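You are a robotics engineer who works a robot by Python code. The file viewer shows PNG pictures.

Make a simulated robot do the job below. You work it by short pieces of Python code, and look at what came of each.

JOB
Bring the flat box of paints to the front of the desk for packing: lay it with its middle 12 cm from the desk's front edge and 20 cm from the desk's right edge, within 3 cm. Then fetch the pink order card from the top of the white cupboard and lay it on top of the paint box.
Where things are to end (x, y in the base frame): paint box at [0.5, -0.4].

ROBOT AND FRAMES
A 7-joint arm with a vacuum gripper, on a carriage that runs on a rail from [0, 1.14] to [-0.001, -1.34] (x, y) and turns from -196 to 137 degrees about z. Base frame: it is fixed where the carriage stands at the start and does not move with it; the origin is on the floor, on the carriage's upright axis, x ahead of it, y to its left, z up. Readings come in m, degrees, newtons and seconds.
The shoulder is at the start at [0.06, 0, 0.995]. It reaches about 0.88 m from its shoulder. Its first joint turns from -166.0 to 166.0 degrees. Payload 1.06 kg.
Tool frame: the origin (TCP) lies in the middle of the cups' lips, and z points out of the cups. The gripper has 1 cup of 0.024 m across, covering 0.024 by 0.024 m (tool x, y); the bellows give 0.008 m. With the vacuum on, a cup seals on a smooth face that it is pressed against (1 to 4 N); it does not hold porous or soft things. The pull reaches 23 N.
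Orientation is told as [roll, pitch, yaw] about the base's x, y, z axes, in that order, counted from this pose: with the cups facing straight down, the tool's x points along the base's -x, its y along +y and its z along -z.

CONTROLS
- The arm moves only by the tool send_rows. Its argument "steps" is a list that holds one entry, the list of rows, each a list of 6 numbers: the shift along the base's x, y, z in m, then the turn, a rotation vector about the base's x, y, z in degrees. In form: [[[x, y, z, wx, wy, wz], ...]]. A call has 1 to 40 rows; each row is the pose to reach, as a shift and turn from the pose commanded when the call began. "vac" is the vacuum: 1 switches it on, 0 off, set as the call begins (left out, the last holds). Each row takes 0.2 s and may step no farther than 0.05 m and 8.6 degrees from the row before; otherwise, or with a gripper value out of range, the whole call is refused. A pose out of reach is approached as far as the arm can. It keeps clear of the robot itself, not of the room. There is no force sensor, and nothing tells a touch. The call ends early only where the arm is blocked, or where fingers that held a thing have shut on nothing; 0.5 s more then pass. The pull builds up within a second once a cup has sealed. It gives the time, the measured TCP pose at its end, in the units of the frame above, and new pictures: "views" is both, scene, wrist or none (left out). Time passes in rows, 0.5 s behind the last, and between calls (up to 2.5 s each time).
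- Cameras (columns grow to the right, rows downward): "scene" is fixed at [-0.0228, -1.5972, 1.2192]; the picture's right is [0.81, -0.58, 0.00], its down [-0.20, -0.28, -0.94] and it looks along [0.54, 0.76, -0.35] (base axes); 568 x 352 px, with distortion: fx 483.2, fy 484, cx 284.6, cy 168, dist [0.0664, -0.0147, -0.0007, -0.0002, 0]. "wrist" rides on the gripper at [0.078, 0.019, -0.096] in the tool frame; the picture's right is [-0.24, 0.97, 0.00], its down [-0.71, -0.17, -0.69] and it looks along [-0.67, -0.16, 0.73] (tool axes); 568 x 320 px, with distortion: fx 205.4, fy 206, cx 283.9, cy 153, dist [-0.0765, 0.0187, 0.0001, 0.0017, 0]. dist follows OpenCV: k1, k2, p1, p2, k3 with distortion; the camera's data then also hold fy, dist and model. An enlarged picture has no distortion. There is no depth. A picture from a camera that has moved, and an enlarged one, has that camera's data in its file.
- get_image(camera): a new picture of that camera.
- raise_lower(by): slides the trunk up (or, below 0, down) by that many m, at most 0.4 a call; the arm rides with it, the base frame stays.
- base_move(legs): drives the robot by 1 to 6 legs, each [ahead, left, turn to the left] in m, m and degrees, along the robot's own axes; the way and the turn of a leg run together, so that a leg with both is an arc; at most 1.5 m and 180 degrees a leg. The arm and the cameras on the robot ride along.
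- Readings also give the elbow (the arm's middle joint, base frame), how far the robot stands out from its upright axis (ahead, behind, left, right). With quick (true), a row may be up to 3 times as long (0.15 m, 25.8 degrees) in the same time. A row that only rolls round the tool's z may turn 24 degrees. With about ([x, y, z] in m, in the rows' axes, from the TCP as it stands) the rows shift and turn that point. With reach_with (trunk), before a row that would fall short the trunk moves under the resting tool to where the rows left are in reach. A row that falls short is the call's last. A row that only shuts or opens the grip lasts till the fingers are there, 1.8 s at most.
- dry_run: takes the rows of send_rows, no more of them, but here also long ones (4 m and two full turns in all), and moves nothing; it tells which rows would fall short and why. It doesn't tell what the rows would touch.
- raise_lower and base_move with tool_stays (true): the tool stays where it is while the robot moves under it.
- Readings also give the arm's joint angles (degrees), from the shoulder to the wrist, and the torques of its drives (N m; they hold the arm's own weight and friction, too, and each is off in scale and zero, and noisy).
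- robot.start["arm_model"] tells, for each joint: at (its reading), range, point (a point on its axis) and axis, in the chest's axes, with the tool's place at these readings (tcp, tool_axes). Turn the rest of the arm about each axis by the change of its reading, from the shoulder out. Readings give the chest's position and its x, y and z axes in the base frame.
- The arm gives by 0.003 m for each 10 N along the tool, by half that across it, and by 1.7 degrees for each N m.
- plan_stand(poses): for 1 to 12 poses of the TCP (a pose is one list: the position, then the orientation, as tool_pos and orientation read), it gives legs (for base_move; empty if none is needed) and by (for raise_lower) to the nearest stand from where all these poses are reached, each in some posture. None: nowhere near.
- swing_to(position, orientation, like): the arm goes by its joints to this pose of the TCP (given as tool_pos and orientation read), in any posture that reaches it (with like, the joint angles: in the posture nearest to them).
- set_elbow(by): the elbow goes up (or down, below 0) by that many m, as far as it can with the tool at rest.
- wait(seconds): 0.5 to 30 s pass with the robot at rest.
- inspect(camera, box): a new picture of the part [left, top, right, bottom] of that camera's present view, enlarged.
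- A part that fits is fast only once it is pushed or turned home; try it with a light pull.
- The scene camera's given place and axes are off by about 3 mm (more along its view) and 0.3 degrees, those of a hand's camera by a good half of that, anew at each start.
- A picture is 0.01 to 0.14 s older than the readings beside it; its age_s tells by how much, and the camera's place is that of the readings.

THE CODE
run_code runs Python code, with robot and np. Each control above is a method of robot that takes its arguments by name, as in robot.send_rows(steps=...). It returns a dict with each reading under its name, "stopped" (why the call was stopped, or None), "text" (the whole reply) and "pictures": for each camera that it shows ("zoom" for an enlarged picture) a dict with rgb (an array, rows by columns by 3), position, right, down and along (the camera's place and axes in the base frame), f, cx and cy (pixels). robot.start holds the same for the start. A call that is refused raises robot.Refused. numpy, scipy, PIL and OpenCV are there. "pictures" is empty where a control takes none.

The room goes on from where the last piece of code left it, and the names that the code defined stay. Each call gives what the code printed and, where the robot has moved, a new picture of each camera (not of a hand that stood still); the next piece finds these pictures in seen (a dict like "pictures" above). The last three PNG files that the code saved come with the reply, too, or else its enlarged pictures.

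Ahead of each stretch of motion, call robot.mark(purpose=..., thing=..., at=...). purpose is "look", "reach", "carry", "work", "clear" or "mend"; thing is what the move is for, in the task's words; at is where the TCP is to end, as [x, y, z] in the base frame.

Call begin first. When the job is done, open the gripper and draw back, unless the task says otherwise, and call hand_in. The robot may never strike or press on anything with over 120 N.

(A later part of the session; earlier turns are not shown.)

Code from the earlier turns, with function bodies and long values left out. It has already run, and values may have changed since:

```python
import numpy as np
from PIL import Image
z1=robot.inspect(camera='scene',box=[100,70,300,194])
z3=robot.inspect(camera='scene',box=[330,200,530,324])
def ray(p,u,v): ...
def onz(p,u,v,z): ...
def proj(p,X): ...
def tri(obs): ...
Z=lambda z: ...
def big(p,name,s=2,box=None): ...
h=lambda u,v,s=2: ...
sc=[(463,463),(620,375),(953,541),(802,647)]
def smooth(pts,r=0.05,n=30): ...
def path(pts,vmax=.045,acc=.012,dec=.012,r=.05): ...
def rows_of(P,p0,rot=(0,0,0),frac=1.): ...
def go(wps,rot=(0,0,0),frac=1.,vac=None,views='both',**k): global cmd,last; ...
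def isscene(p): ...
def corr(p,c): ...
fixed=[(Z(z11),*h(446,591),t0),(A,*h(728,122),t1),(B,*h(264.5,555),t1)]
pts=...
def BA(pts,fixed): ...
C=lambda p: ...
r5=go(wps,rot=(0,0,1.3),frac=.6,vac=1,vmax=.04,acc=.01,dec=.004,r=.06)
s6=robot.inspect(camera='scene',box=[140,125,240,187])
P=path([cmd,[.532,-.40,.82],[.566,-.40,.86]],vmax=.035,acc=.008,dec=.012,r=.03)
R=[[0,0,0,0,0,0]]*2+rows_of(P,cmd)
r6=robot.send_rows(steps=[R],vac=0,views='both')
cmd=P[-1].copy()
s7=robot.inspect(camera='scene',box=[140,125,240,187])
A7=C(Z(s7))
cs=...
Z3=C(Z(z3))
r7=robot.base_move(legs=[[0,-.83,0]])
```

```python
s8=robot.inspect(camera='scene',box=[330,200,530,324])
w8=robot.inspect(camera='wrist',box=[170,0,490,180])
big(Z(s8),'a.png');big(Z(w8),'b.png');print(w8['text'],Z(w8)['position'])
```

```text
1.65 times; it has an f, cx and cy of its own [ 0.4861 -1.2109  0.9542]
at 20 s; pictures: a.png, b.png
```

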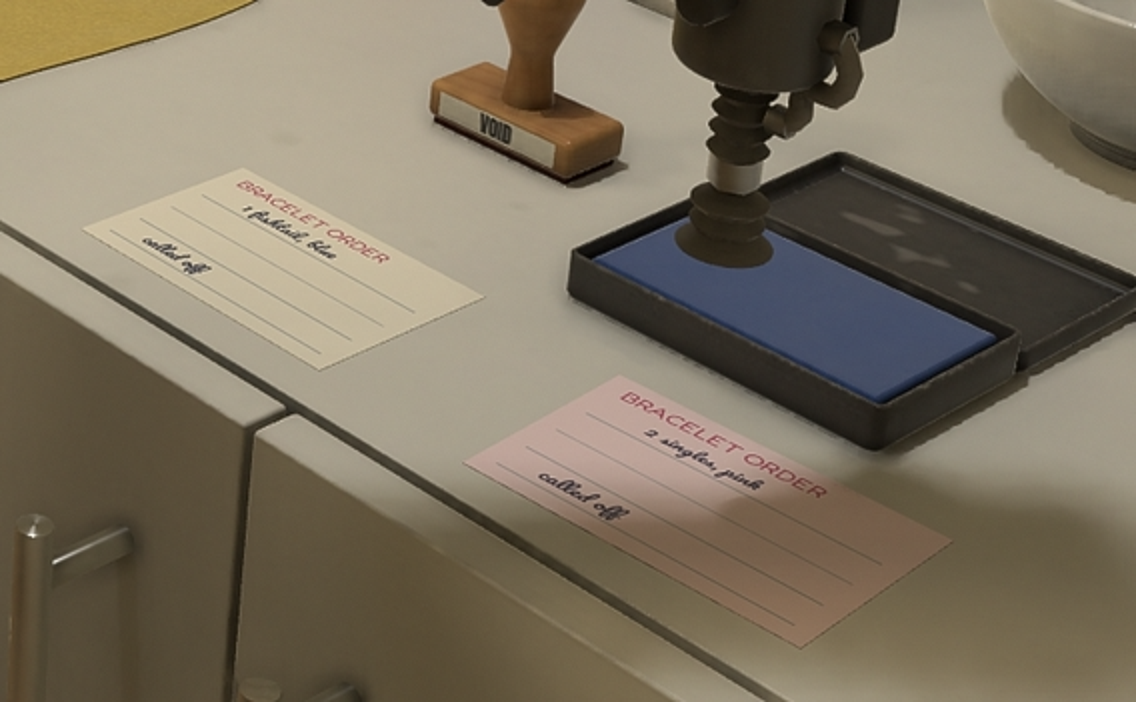

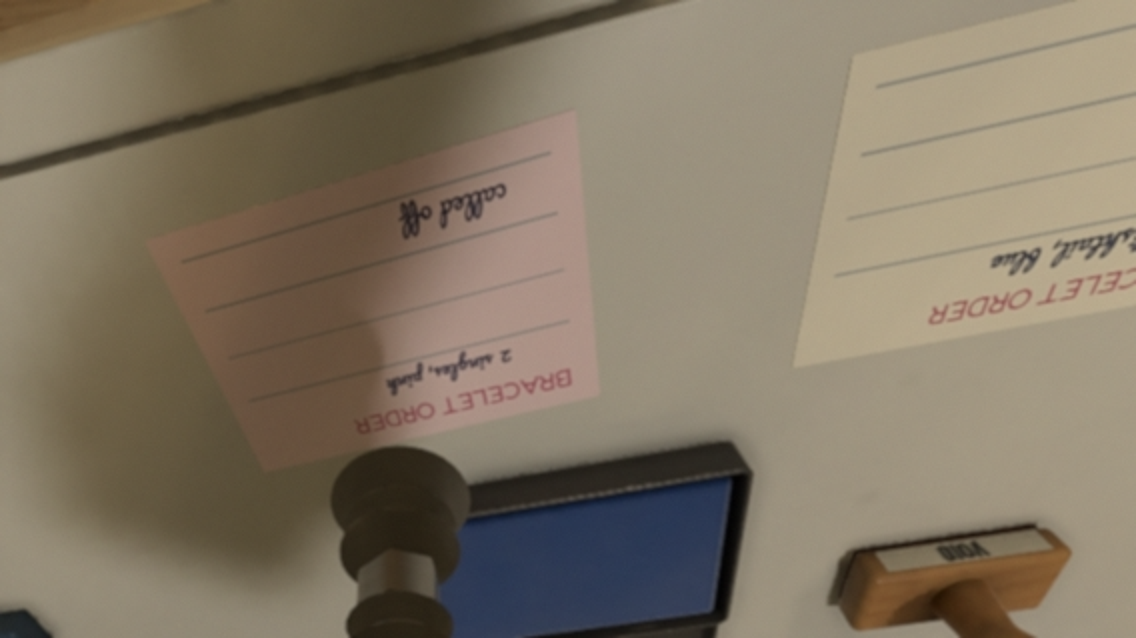

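```python
A8,B8=Z(s8),Z(w8)
fixed.append((A8,*h(724.5,242),np.array(r7['tool_pos'])))
fixed.append((Z(s6),*h(627,409),np.array(r5['tool_pos'])))
for n,uv in dict(card0=(575,110),card1=(600,395),card2=(266,471),card3=(146,242),card6=(793,367),card7=(853,54)).items(): pts[n].append((B8,*h(*uv)))
cal=BA(pts,fixed)
cc=np.array([tri([(C(A8),*h(*a)),(C(B8),*h(*b))])[0] for a,b in zip(sc,[(575,110),(600,395),(266,471),(146,242)])])
print(cc,cc.mean(0),[np.linalg.norm(cc[i]-cc[i-1]) for i in range(4)])
for p,u,v,T in fixed: print(proj(C(p),T)-[u,v])
```

```text
cost 16.6682530506992 scene [0.0025 0.0011 0.0006] [-0.0522  0.2743 -0.227 ] wrist [0.001  0.0011 0.0034] [-0.0615  0.0104 -0.1969]
trayBR [ 0.6233 -0.0797  0.7641] [0.0008 0.0007 0.0015]
lidFL [0.6978 0.0853 0.7543] [0.0018 0.002  0.0023]
lidFLfloor [0.6942 0.0804 0.7492] [0.0016 0.0018 0.0021]
stain [ 0.6689 -0.0198  0.7512] [0.001  0.0007 0.0015]
parcelfoot [ 0.6331 -0.2014  0.7505] [0.0008 0.0011 0.0009]
parceltop [ 0.6334 -0.2     0.8063] [0.0008 0.0013 0.0009]
bag [0.7422 0.1099 0.7496] [0.002  0.0015 0.0016]
silver [0.7465 0.0171 0.7484] [0.0041 0.0017 0.0041]
desk [ 0.3812 -0.5986  0.7481] [0.0009 0.0014 0.001 ]
cupb [ 0.4962 -0.653   0.777 ] [0.0011 0.0014 0.001 ]
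cloth1 [ 0.5273 -0.6838  0.7802] [0.0011 0.0014 0.001 ]
cloth2 [ 0.5356 -0.9223  0.781 ] [0.0011 0.0013 0.001 ]
ink [ 0.5001 -0.3289  0.7529] [0.0013 0.0016 0.0013]
btn [ 0.4437 -0.1601  0.8863] [0.0013 0.0014 0.0012]
card0 [ 0.5296 -1.1801  0.7791] [0.0008 0.0006 0.0011]
card1 [ 0.6022 -1.1768  0.7803] [0.0013 0.0008 0.0014]
card2 [ 0.6083 -1.2809  0.7793] [0.0011 0.0006 0.0011]
card3 [ 0.5351 -1.2849  0.7795] [0.0008 0.0005 0.001 ]
card4 [ 0.5322 -1.0189  0.7791] [0.0012 0.0012 0.0011]
card5 [ 0.6051 -1.0197  0.7803] [0.0013 0.0012 0.0011]
card6 [ 0.6053 -1.1234  0.78  ] [0.0011 0.0009 0.0012]
card7 [ 0.5319 -1.1234  0.78  ] [0.0008 0.0008 0.0012]
trayBR3 [ 0.6223 -0.0795  0.7652] [0.0007 0.0011 0.001 ]
trayFR3 [ 0.5579 -0.0769  0.7648] [0.0007 0.0012 0.0011]
trayBL3 [0.6263 0.083  0.7654] [0.0011 0.0013 0.0018]
[[ 0.5295 -1.1801  0.7791]
 [ 0.6032 -1.1763  0.7793]
 [ 0.6085 -1.2809  0.7791]
 [ 0.535  -1.285   0.7796]] [ 0.569  -1.2306  0.7793] [np.float64(0.10498831538761492), np.float64(0.0737854612026035), np.float64(0.10472485770766866), np.float64(0.07352971240299046)]
[0.6302 0.506 ]
[ 1.9292 -1.6597]
[ 0.1863 -0.3504]
[ 2.327 -0.076]
[0.1484 0.3135]
[-0.9486 -3.1922]
at 20 s; pictures: none, as the robot has not moved
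```

```python
cmd=np.array([.566,-1.2273,.860])
robot.mark(purpose='reach',thing='pink order card',at=[.569,-1.2306,.779])
r8=go([[.569,-1.2306,.82],[.569,-1.2306,.779]],vac=1,vmax=.025,acc=.012,dec=.003,r=.02)
s9=robot.inspect(camera='scene',box=[390,230,520,320])
big(Z(s9),'a.png')
```

```text
8 rows; cmd [ 0.569  -1.2306  0.779 ] stopped None
time_s: 22.0
tool_pos: [0.5686, -1.2322, 0.7801]
orientation: [0.1, -0.2, 1.0]
joint angles: [38.8, 66.8, 0.7, 48.3, -0.5, 64.9, -39.4]
joint torques: [-0.43, -13.06, 0.28, -2.16, -0.07, -0.08, -0.02]
elbow: [0.3089, -1.0283, 1.0912]
joints allow a turn about the tool's z of: [230.0, -150.0]
trunk travel left (down, up): [-0.402, 0.188]
robot x, y, heading: [-0.0013, -0.8249, -0.2]
stands out: [0.623, 0.223, 2.177, 0.723]
chest position: [-0.0001, -0.8277, 0.996]
chest axes: [[1.0, 0.0, 0.0002], [0.0, 1.0, -0.0002], [-0.0002, 0.0002, 1.0]]
at 22 s; pictures: scene, wrist, a.png
```

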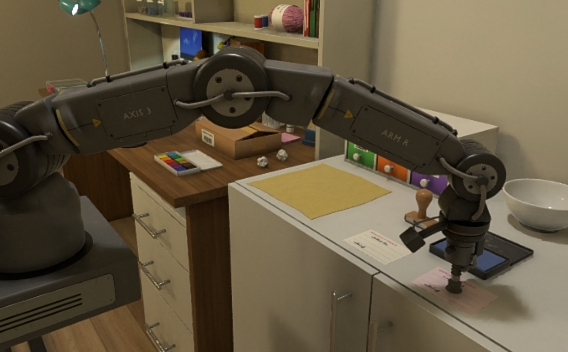

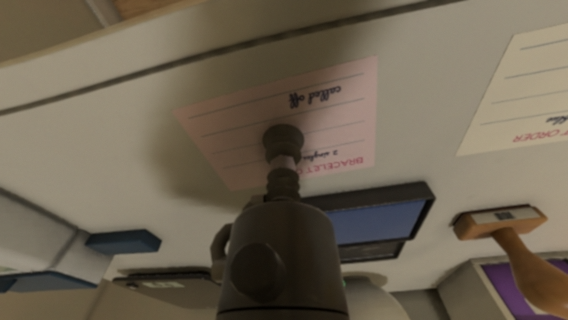

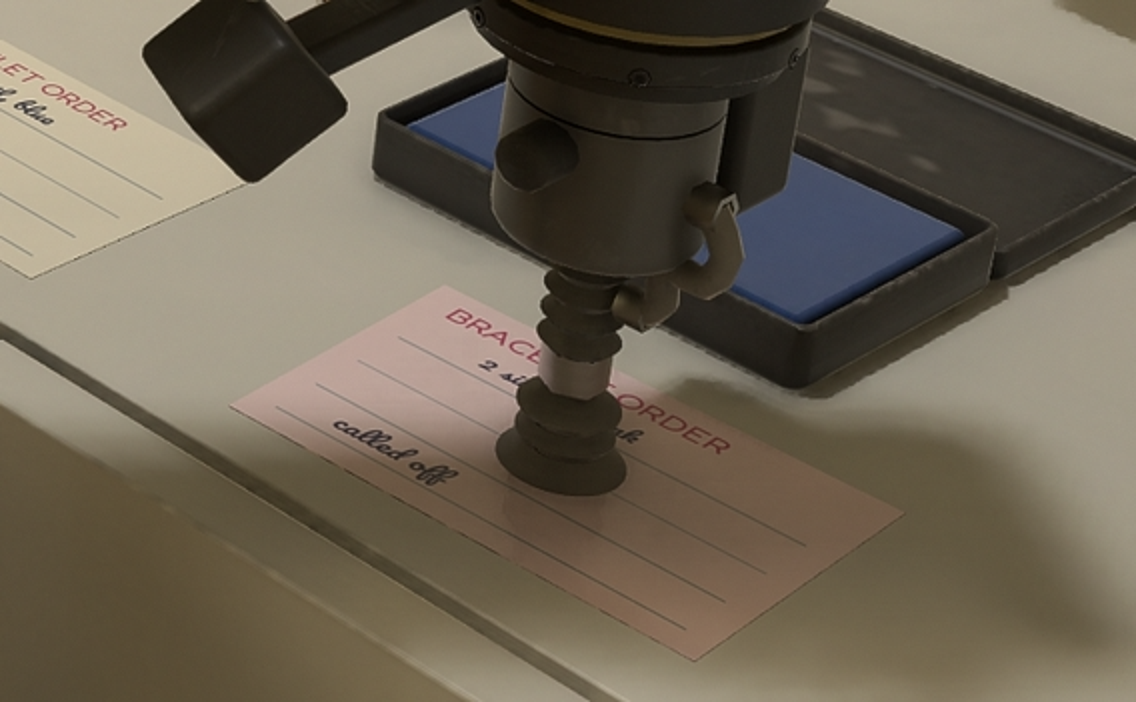

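```python
robot.mark(purpose='carry',thing='pink order card',at=[.478,-.401,.766])
r9=go([[.569,-1.2306,.83]],vac=1,vmax=.018,acc=.004,dec=.009)
s10=robot.inspect(camera='scene',box=[380,205,530,325])
w10=robot.inspect(camera='wrist',box=[130,30,430,200])
big(Z(s10),'a.png');big(Z(w10),'b.png')
```

```text
6 rows; cmd [ 0.569  -1.2306  0.83  ] stopped None
time_s: 23.5
tool_pos: [0.5686, -1.2307, 0.8301]
orientation: [0.2, -0.2, 1.0]
joint angles: [38.8, 62.4, 0.8, 48.3, -0.4, 69.3, -39.4]
joint torques: [-0.29, -14.52, 0.3, -3.85, -0.04, 0.1, -0.03]
elbow: [0.3039, -1.022, 1.1177]
joints allow a turn about the tool's z of: [230.0, -140.0]
trunk travel left (down, up): [-0.402, 0.188]
robot x, y, heading: [-0.0013, -0.8249, -0.2]
stands out: [0.622, 0.223, 2.177, 0.723]
chest position: [-0.0, -0.8278, 0.9959]
chest axes: [[1.0, 0.0, 0.0001], [0.0, 1.0, -0.0001], [-0.0001, 0.0001, 1.0]]
at 24 s; pictures: scene, wrist, a.png, b.png
```

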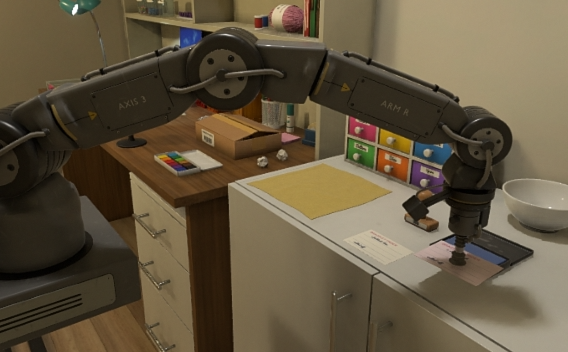

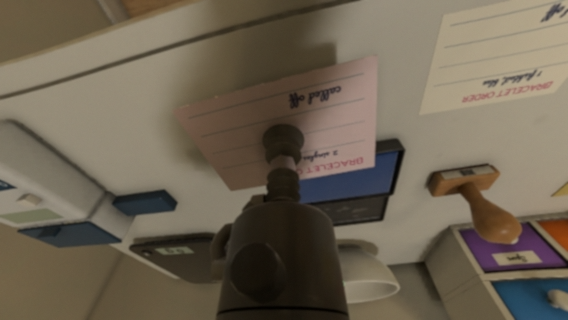

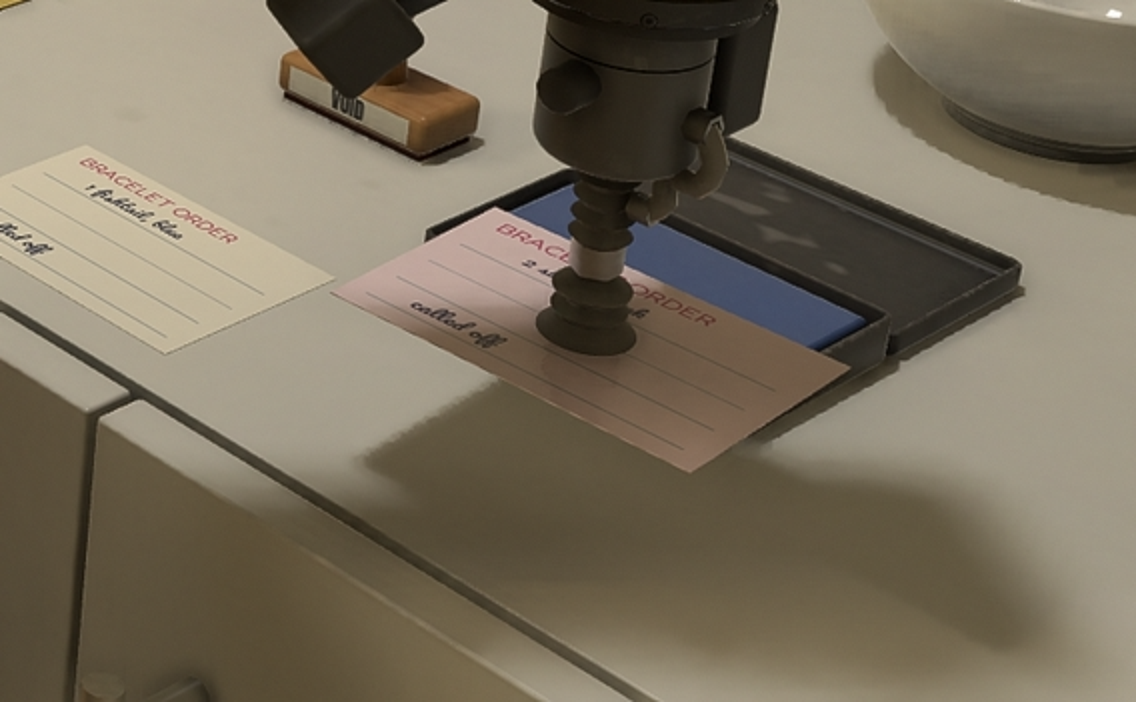

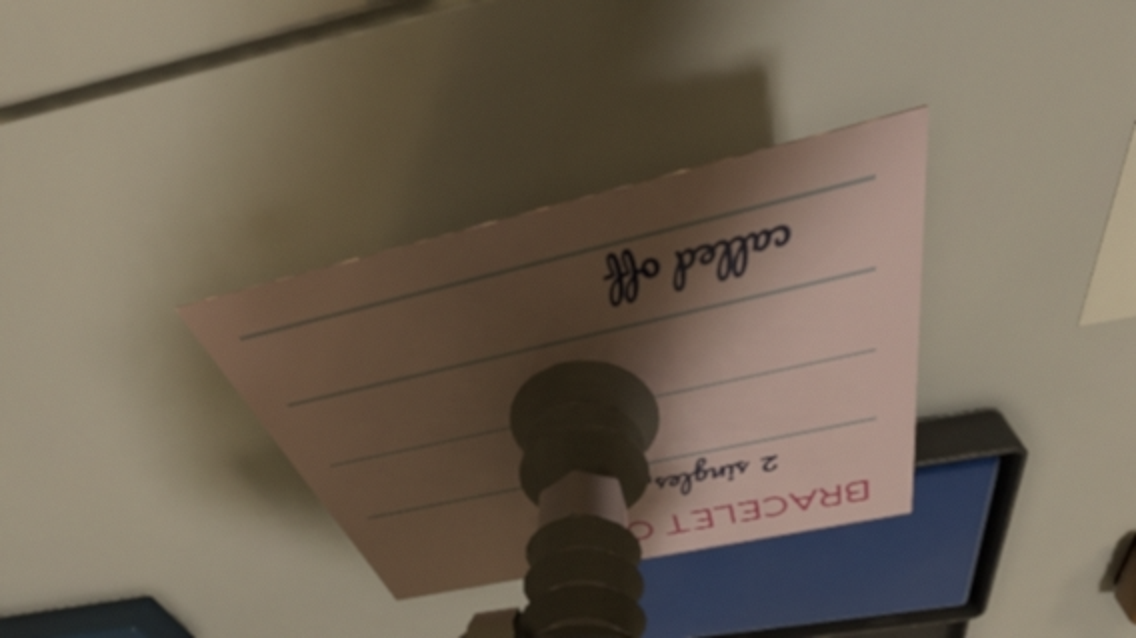

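```python
cc2=np.array([tri([(C(Z(s10)),*h(*a)),(C(Z(w10)),*h(*b))])[0] for a,b in zip([(331,293),(497,207),(851,368),(691,472)],[(928,104),(912,513),(397,600),(176,308)])])
print(cc2,cc2.mean(0)-r9['tool_pos'])
wps=[[.555,-1.15,.855],[.477,-.46,.855],[.477,-.401,.83],[.477,-.401,.785]]
P=path([cmd]+wps,vmax=.048,acc=.012,dec=.007,r=.06)
d=robot.dry_run(steps=[rows_of(P,cmd,(0,0,-3),.7)])['text'];print(len(P),d)
if 'every row' in d:
    robot.mark(purpose='carry',thing='pink order card',at=[.477,-.401,.767])
    r10=go(wps,rot=(0,0,-3),frac=.7,vac=1,vmax=.048,acc=.012,dec=.007,r=.06)
```

```text
[[ 0.5291 -1.1789  0.8277]
 [ 0.6086 -1.1726  0.825 ]
 [ 0.6089 -1.2808  0.8281]
 [ 0.5342 -1.285   0.8282]] [ 0.0016  0.0014 -0.0028]
23 every row is in reach
23 rows; cmd [ 0.477 -0.401  0.785] stopped None
time_s: 28.5
tool_pos: [0.4772, -0.402, 0.7849]
orientation: [0.3, -0.5, -1.9]
joint angles: [-41.9, 54.6, 6.2, 71.6, -6.4, 53.5, 51.1]
joint torques: [-0.84, -13.67, 0.7, -3.49, -0.02, 0.07, 0.01]
elbow: [0.2737, -0.6305, 1.1567]
joints allow a turn about the tool's z of: [150.0, -250.0]
trunk travel left (down, up): [-0.402, 0.188]
robot x, y, heading: [-0.0013, -0.8249, -0.2]
stands out: [0.532, 0.223, 2.177, 0.723]
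chest position: [0.0001, -0.8279, 0.9959]
chest axes: [[1.0, 0.0, 0.0], [0.0, 1.0, 0.0], [0.0, 0.0, 1.0]]
at 29 s; pictures: scene, wrist
```

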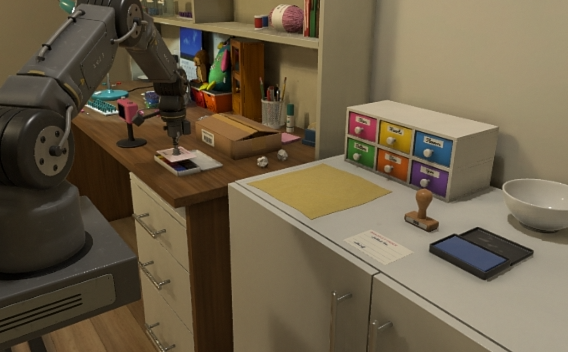

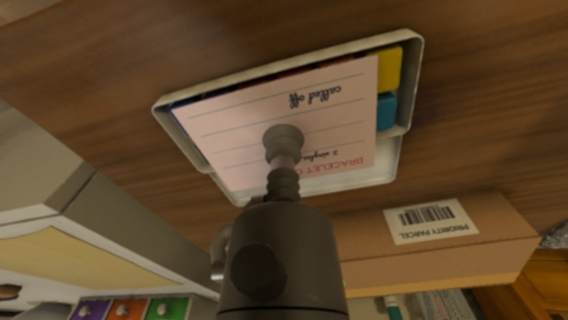

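```python
s11=robot.inspect(camera='scene',box=[140,125,240,187])
w11=robot.inspect(camera='wrist',box=[100,20,480,234])
big(Z(s11),'a.png');big(Z(w11),'b.png')
```

```text
at 29 s; pictures: a.png, b.png
```

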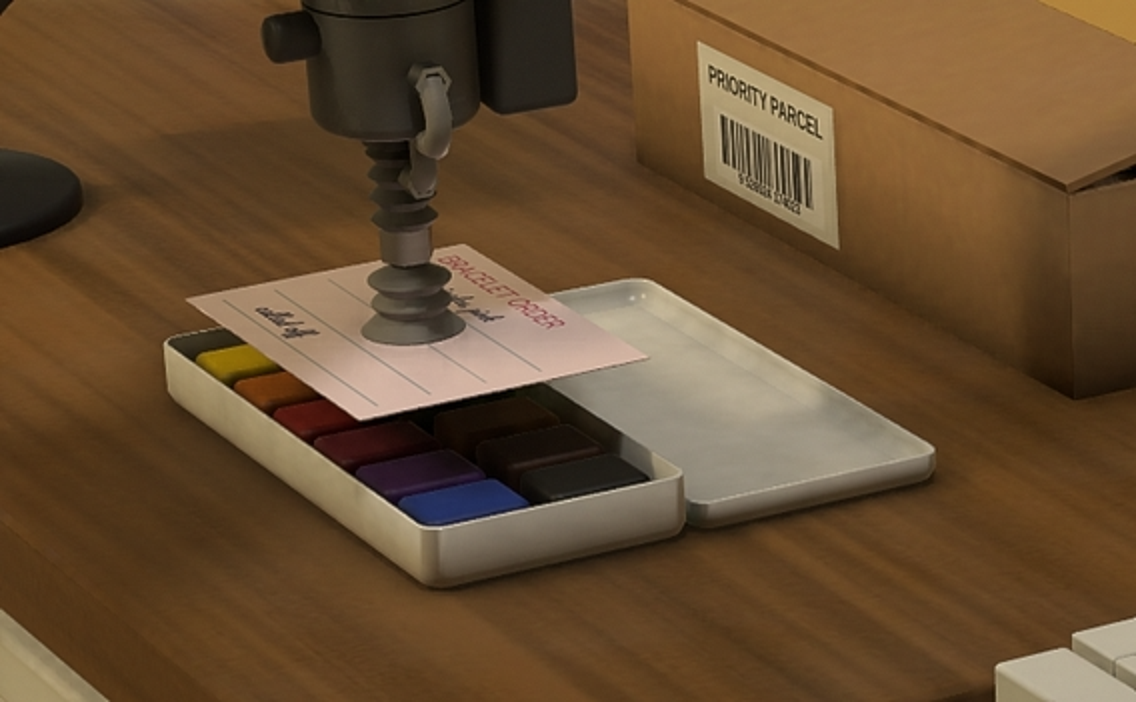

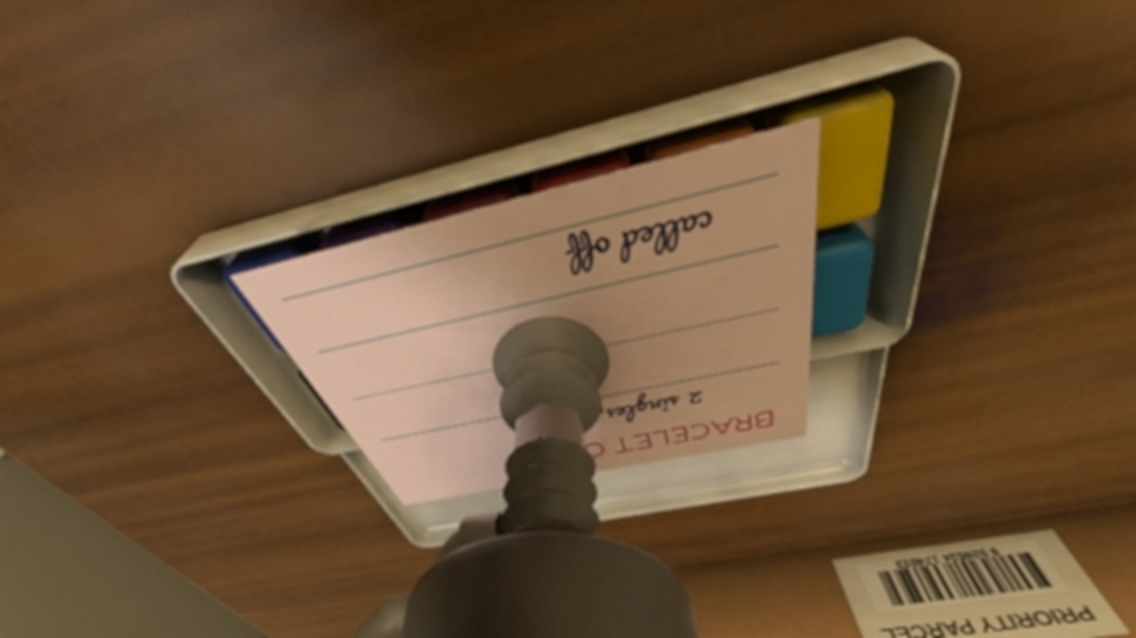

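```python
A11,B11=C(Z(s11)),C(Z(w11))
for a,b in zip([(186,299),(463,244),(650,357),(361,420)],[(820,117),(806,435),(404,504),(229,275)]): print('card',tri([(A11,*h(*a)),(B11,*h(*b))]))
for a,b in zip([(165,343),(428,529),(681,471),(402,294),(933,450),(642,279)],[(953,61),(173,271),(322,451),(903,339),(420,546),(862,477)]): print('box',tri([(A11,*h(*a)),(B11,*h(*b))]))
```

```text
card (array([ 0.4397, -0.3489,  0.7852]), [0.00022921099918002473, 0.00022921099917987063])
card (array([ 0.5135, -0.3488,  0.7858]), [8.778337465351765e-05, 8.77833746535967e-05])
card (array([ 0.5139, -0.4539,  0.7851]), [0.0002842224252779537, 0.00028422242527802595])
card (array([ 0.4398, -0.4543,  0.7845]), [0.0003766790486356059, 0.0003766790486357768])
box (array([ 0.4444, -0.3195,  0.7646]), [0.00018932984801656787, 0.00018932984801663347])
box (array([ 0.4434, -0.4808,  0.7651]), [0.0001203786660091903, 0.00012037866600920944])
box (array([ 0.507 , -0.4812,  0.7656]), [0.0005290815138009308, 0.0005290815138011164])
box (array([ 0.5082, -0.3194,  0.7653]), [0.0001253413563821491, 0.00012534135638218058])
box (array([ 0.5743, -0.4817,  0.7573]), [7.530561559982826e-05, 7.530561559983331e-05])
box (array([ 0.5758, -0.3197,  0.7569]), [9.552959025858765e-05, 9.552959025851168e-05])
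at 29 s; pictures: none, as the robot has not moved
```

```python
robot.mark(purpose='carry',thing='pink order card',at=[.477,-.400,.766])
r11=go([[.477,-.400,.766]],vac=1,vmax=.008,acc=.006,dec=.003)
s12=robot.inspect(camera='scene',box=[145,135,230,188])
big(Z(s12),'a.png')
```

```text
4 rows; cmd [ 0.477 -0.4    0.766] stopped None
time_s: 29.6
tool_pos: [0.4781, -0.4007, 0.7664]
orientation: [0.3, -0.4, -1.8]
joint angles: [-42.1, 56.7, 6.0, 71.0, -6.5, 52.0, 51.2]
joint torques: [-0.54, -13.59, 0.44, -3.12, -0.06, 0.03, -0.05]
elbow: [0.2786, -0.6253, 1.1464]
joints allow a turn about the tool's z of: [150.0, -250.0]
trunk travel left (down, up): [-0.402, 0.188]
robot x, y, heading: [-0.0013, -0.8249, -0.2]
stands out: [0.532, 0.223, 2.177, 0.723]
chest position: [0.0001, -0.8279, 0.9959]
chest axes: [[1.0, 0.0, 0.0], [0.0, 1.0, 0.0], [0.0, 0.0, 1.0]]
at 30 s; pictures: scene, wrist, a.png
```

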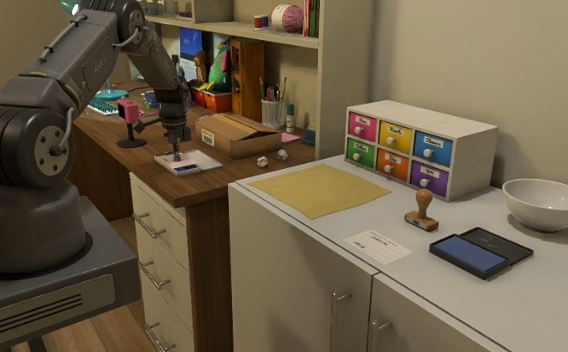

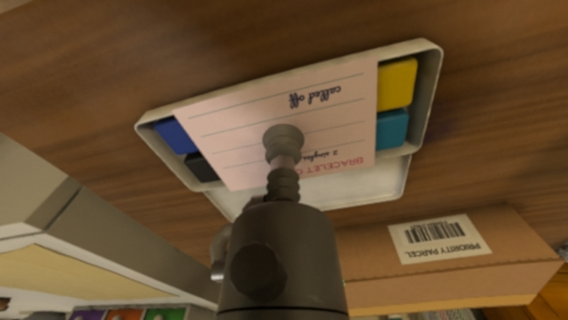

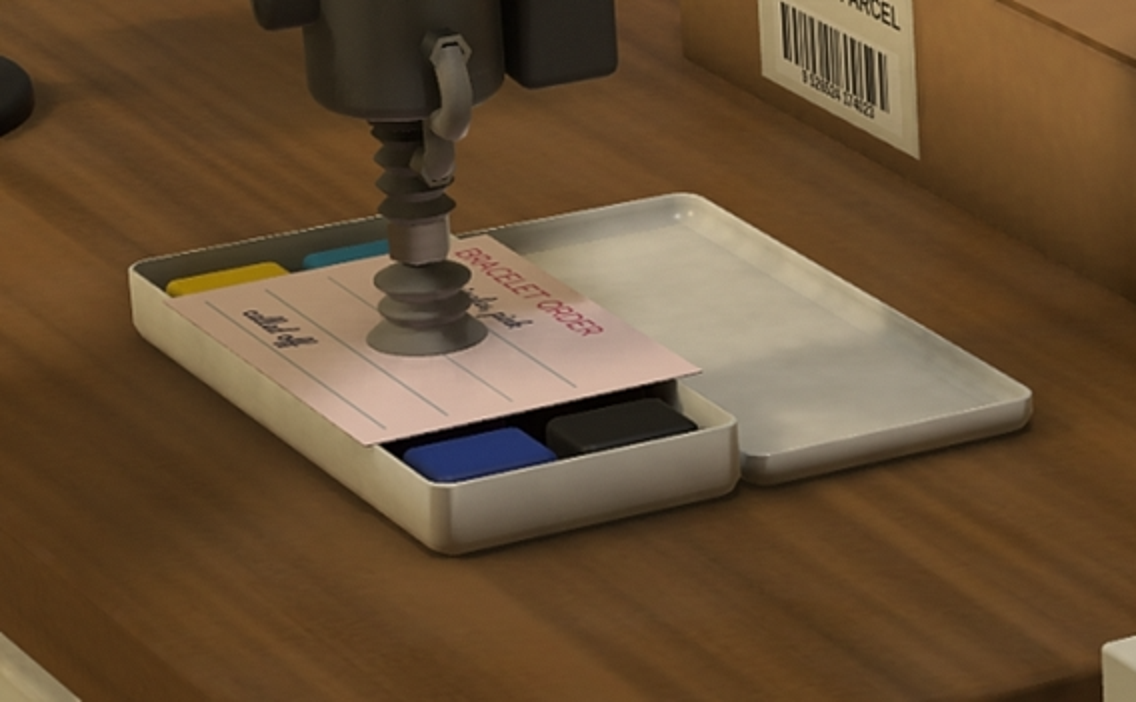

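```python
robot.mark(purpose='clear',thing='pink order card',at=[.39,-.46,.94])
P=path([cmd,[.477,-.40,.85],[.39,-.46,.94]],vmax=.04,acc=.008,dec=.012,r=.04)
R=[[0,0,0,0,0,0]]*3+rows_of(P,cmd)
r12=robot.send_rows(steps=[R],vac=0,views='both');cmd=P[-1].copy();print(r12['text'])
```

```text
time_s: 33.0
tool_pos: [0.3892, -0.4611, 0.9381]
orientation: [0.0, -0.2, -1.8]
joint angles: [-42.1, 25.3, 7.7, 95.2, -4.0, 59.7, 52.9]
joint torques: [-0.35, -13.13, 0.56, -6.26, -0.04, 0.15, -0.04]
elbow: [0.1859, -0.7063, 1.2805]
joints allow a turn about the tool's z of: [130.0, -260.0]
trunk travel left (down, up): [-0.402, 0.188]
robot x, y, heading: [-0.0013, -0.8249, -0.2]
stands out: [0.444, 0.223, 2.177, 0.723]
chest position: [0.0001, -0.8278, 0.9959]
chest axes: [[1.0, 0.0, 0.0], [0.0, 1.0, 0.0], [0.0, 0.0, 1.0]]
at 33 s; pictures: scene, wrist
```

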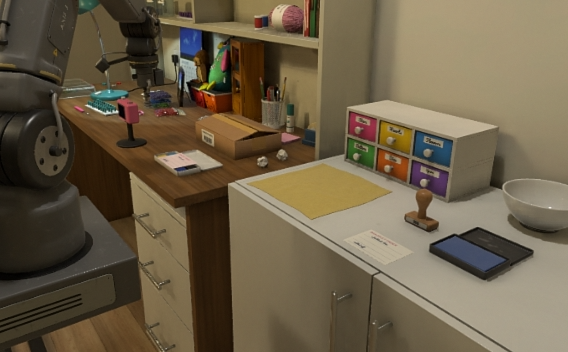

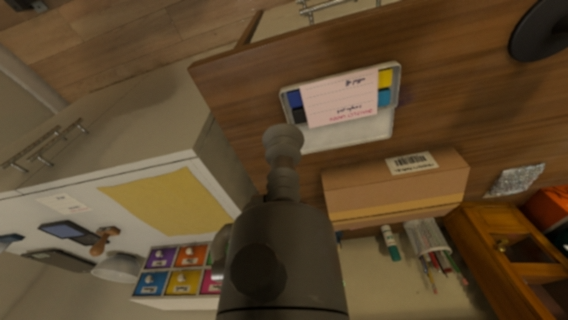

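```python
s13=robot.inspect(camera='scene',box=[140,125,240,187])
s14=robot.inspect(camera='scene',box=[100,70,300,194])
w13=robot.get_image(camera='wrist')['pictures']['wrist']
big(Z(s13),'a.png');big(w13,'b.png')
Image.fromarray(np.hstack([Z(z1)['rgb'],Z(s14)['rgb']])).save('c.png')
```

```text
at 33 s; pictures: a.png, b.png, c.png
```

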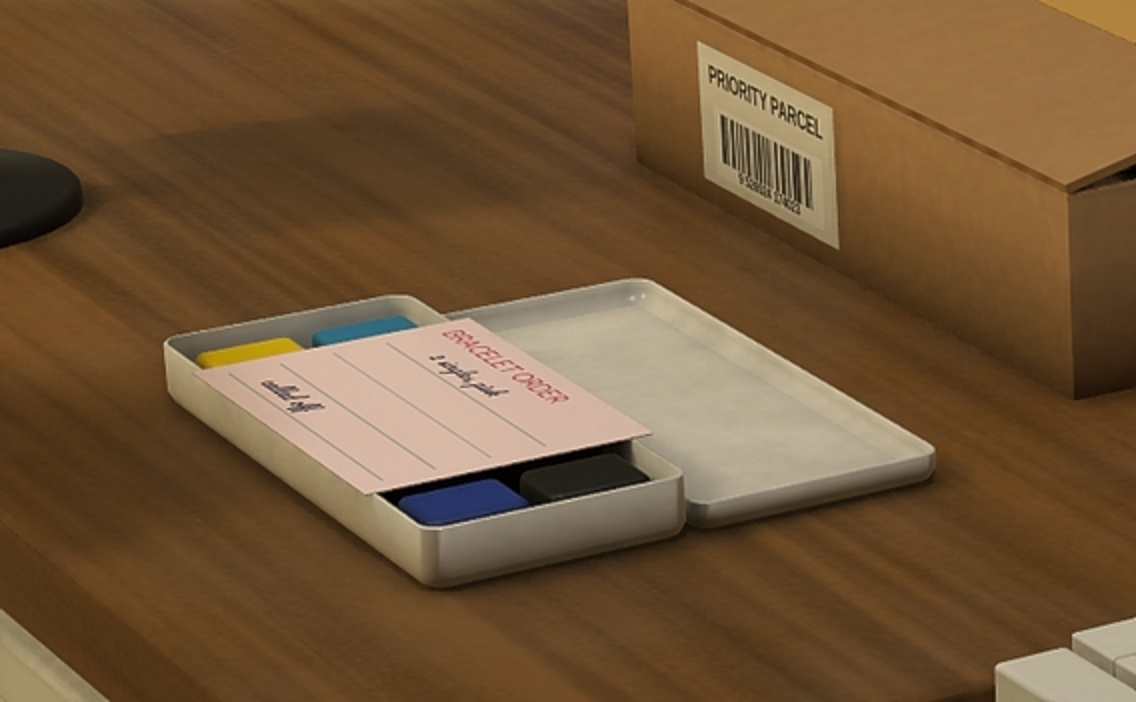

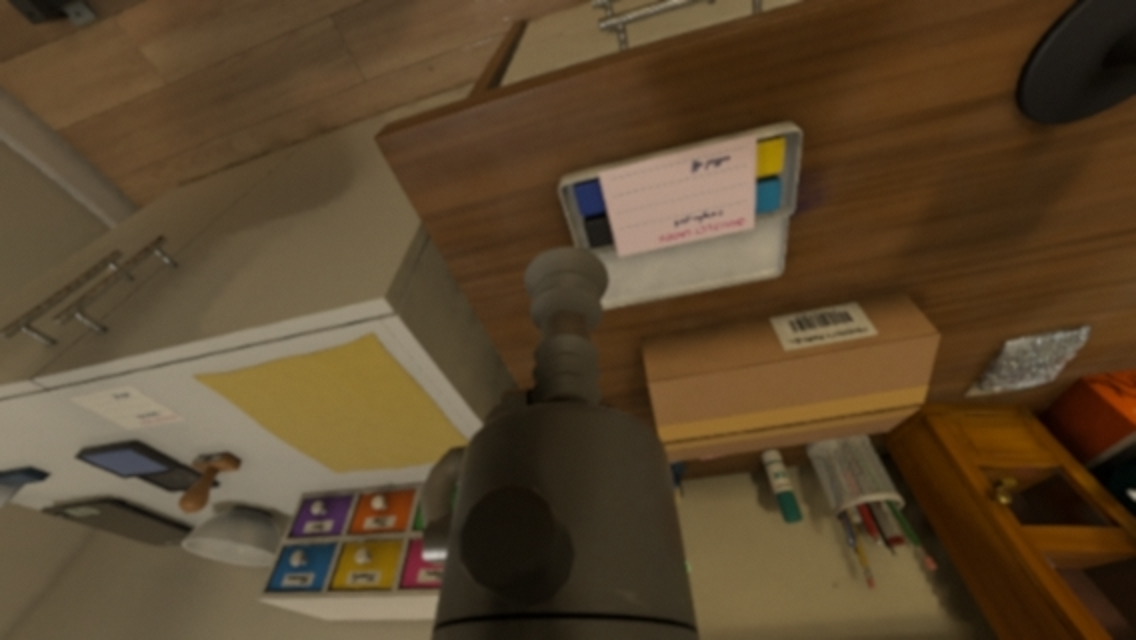

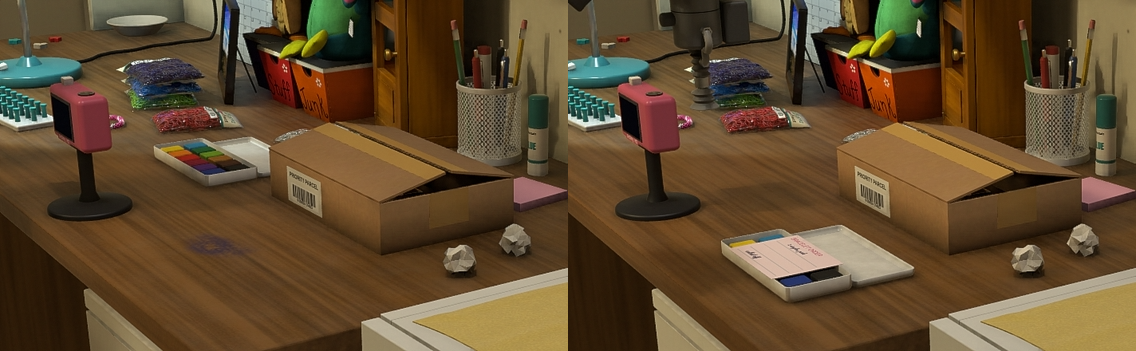

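Request:
hand_in()

```text
Handed in.
```

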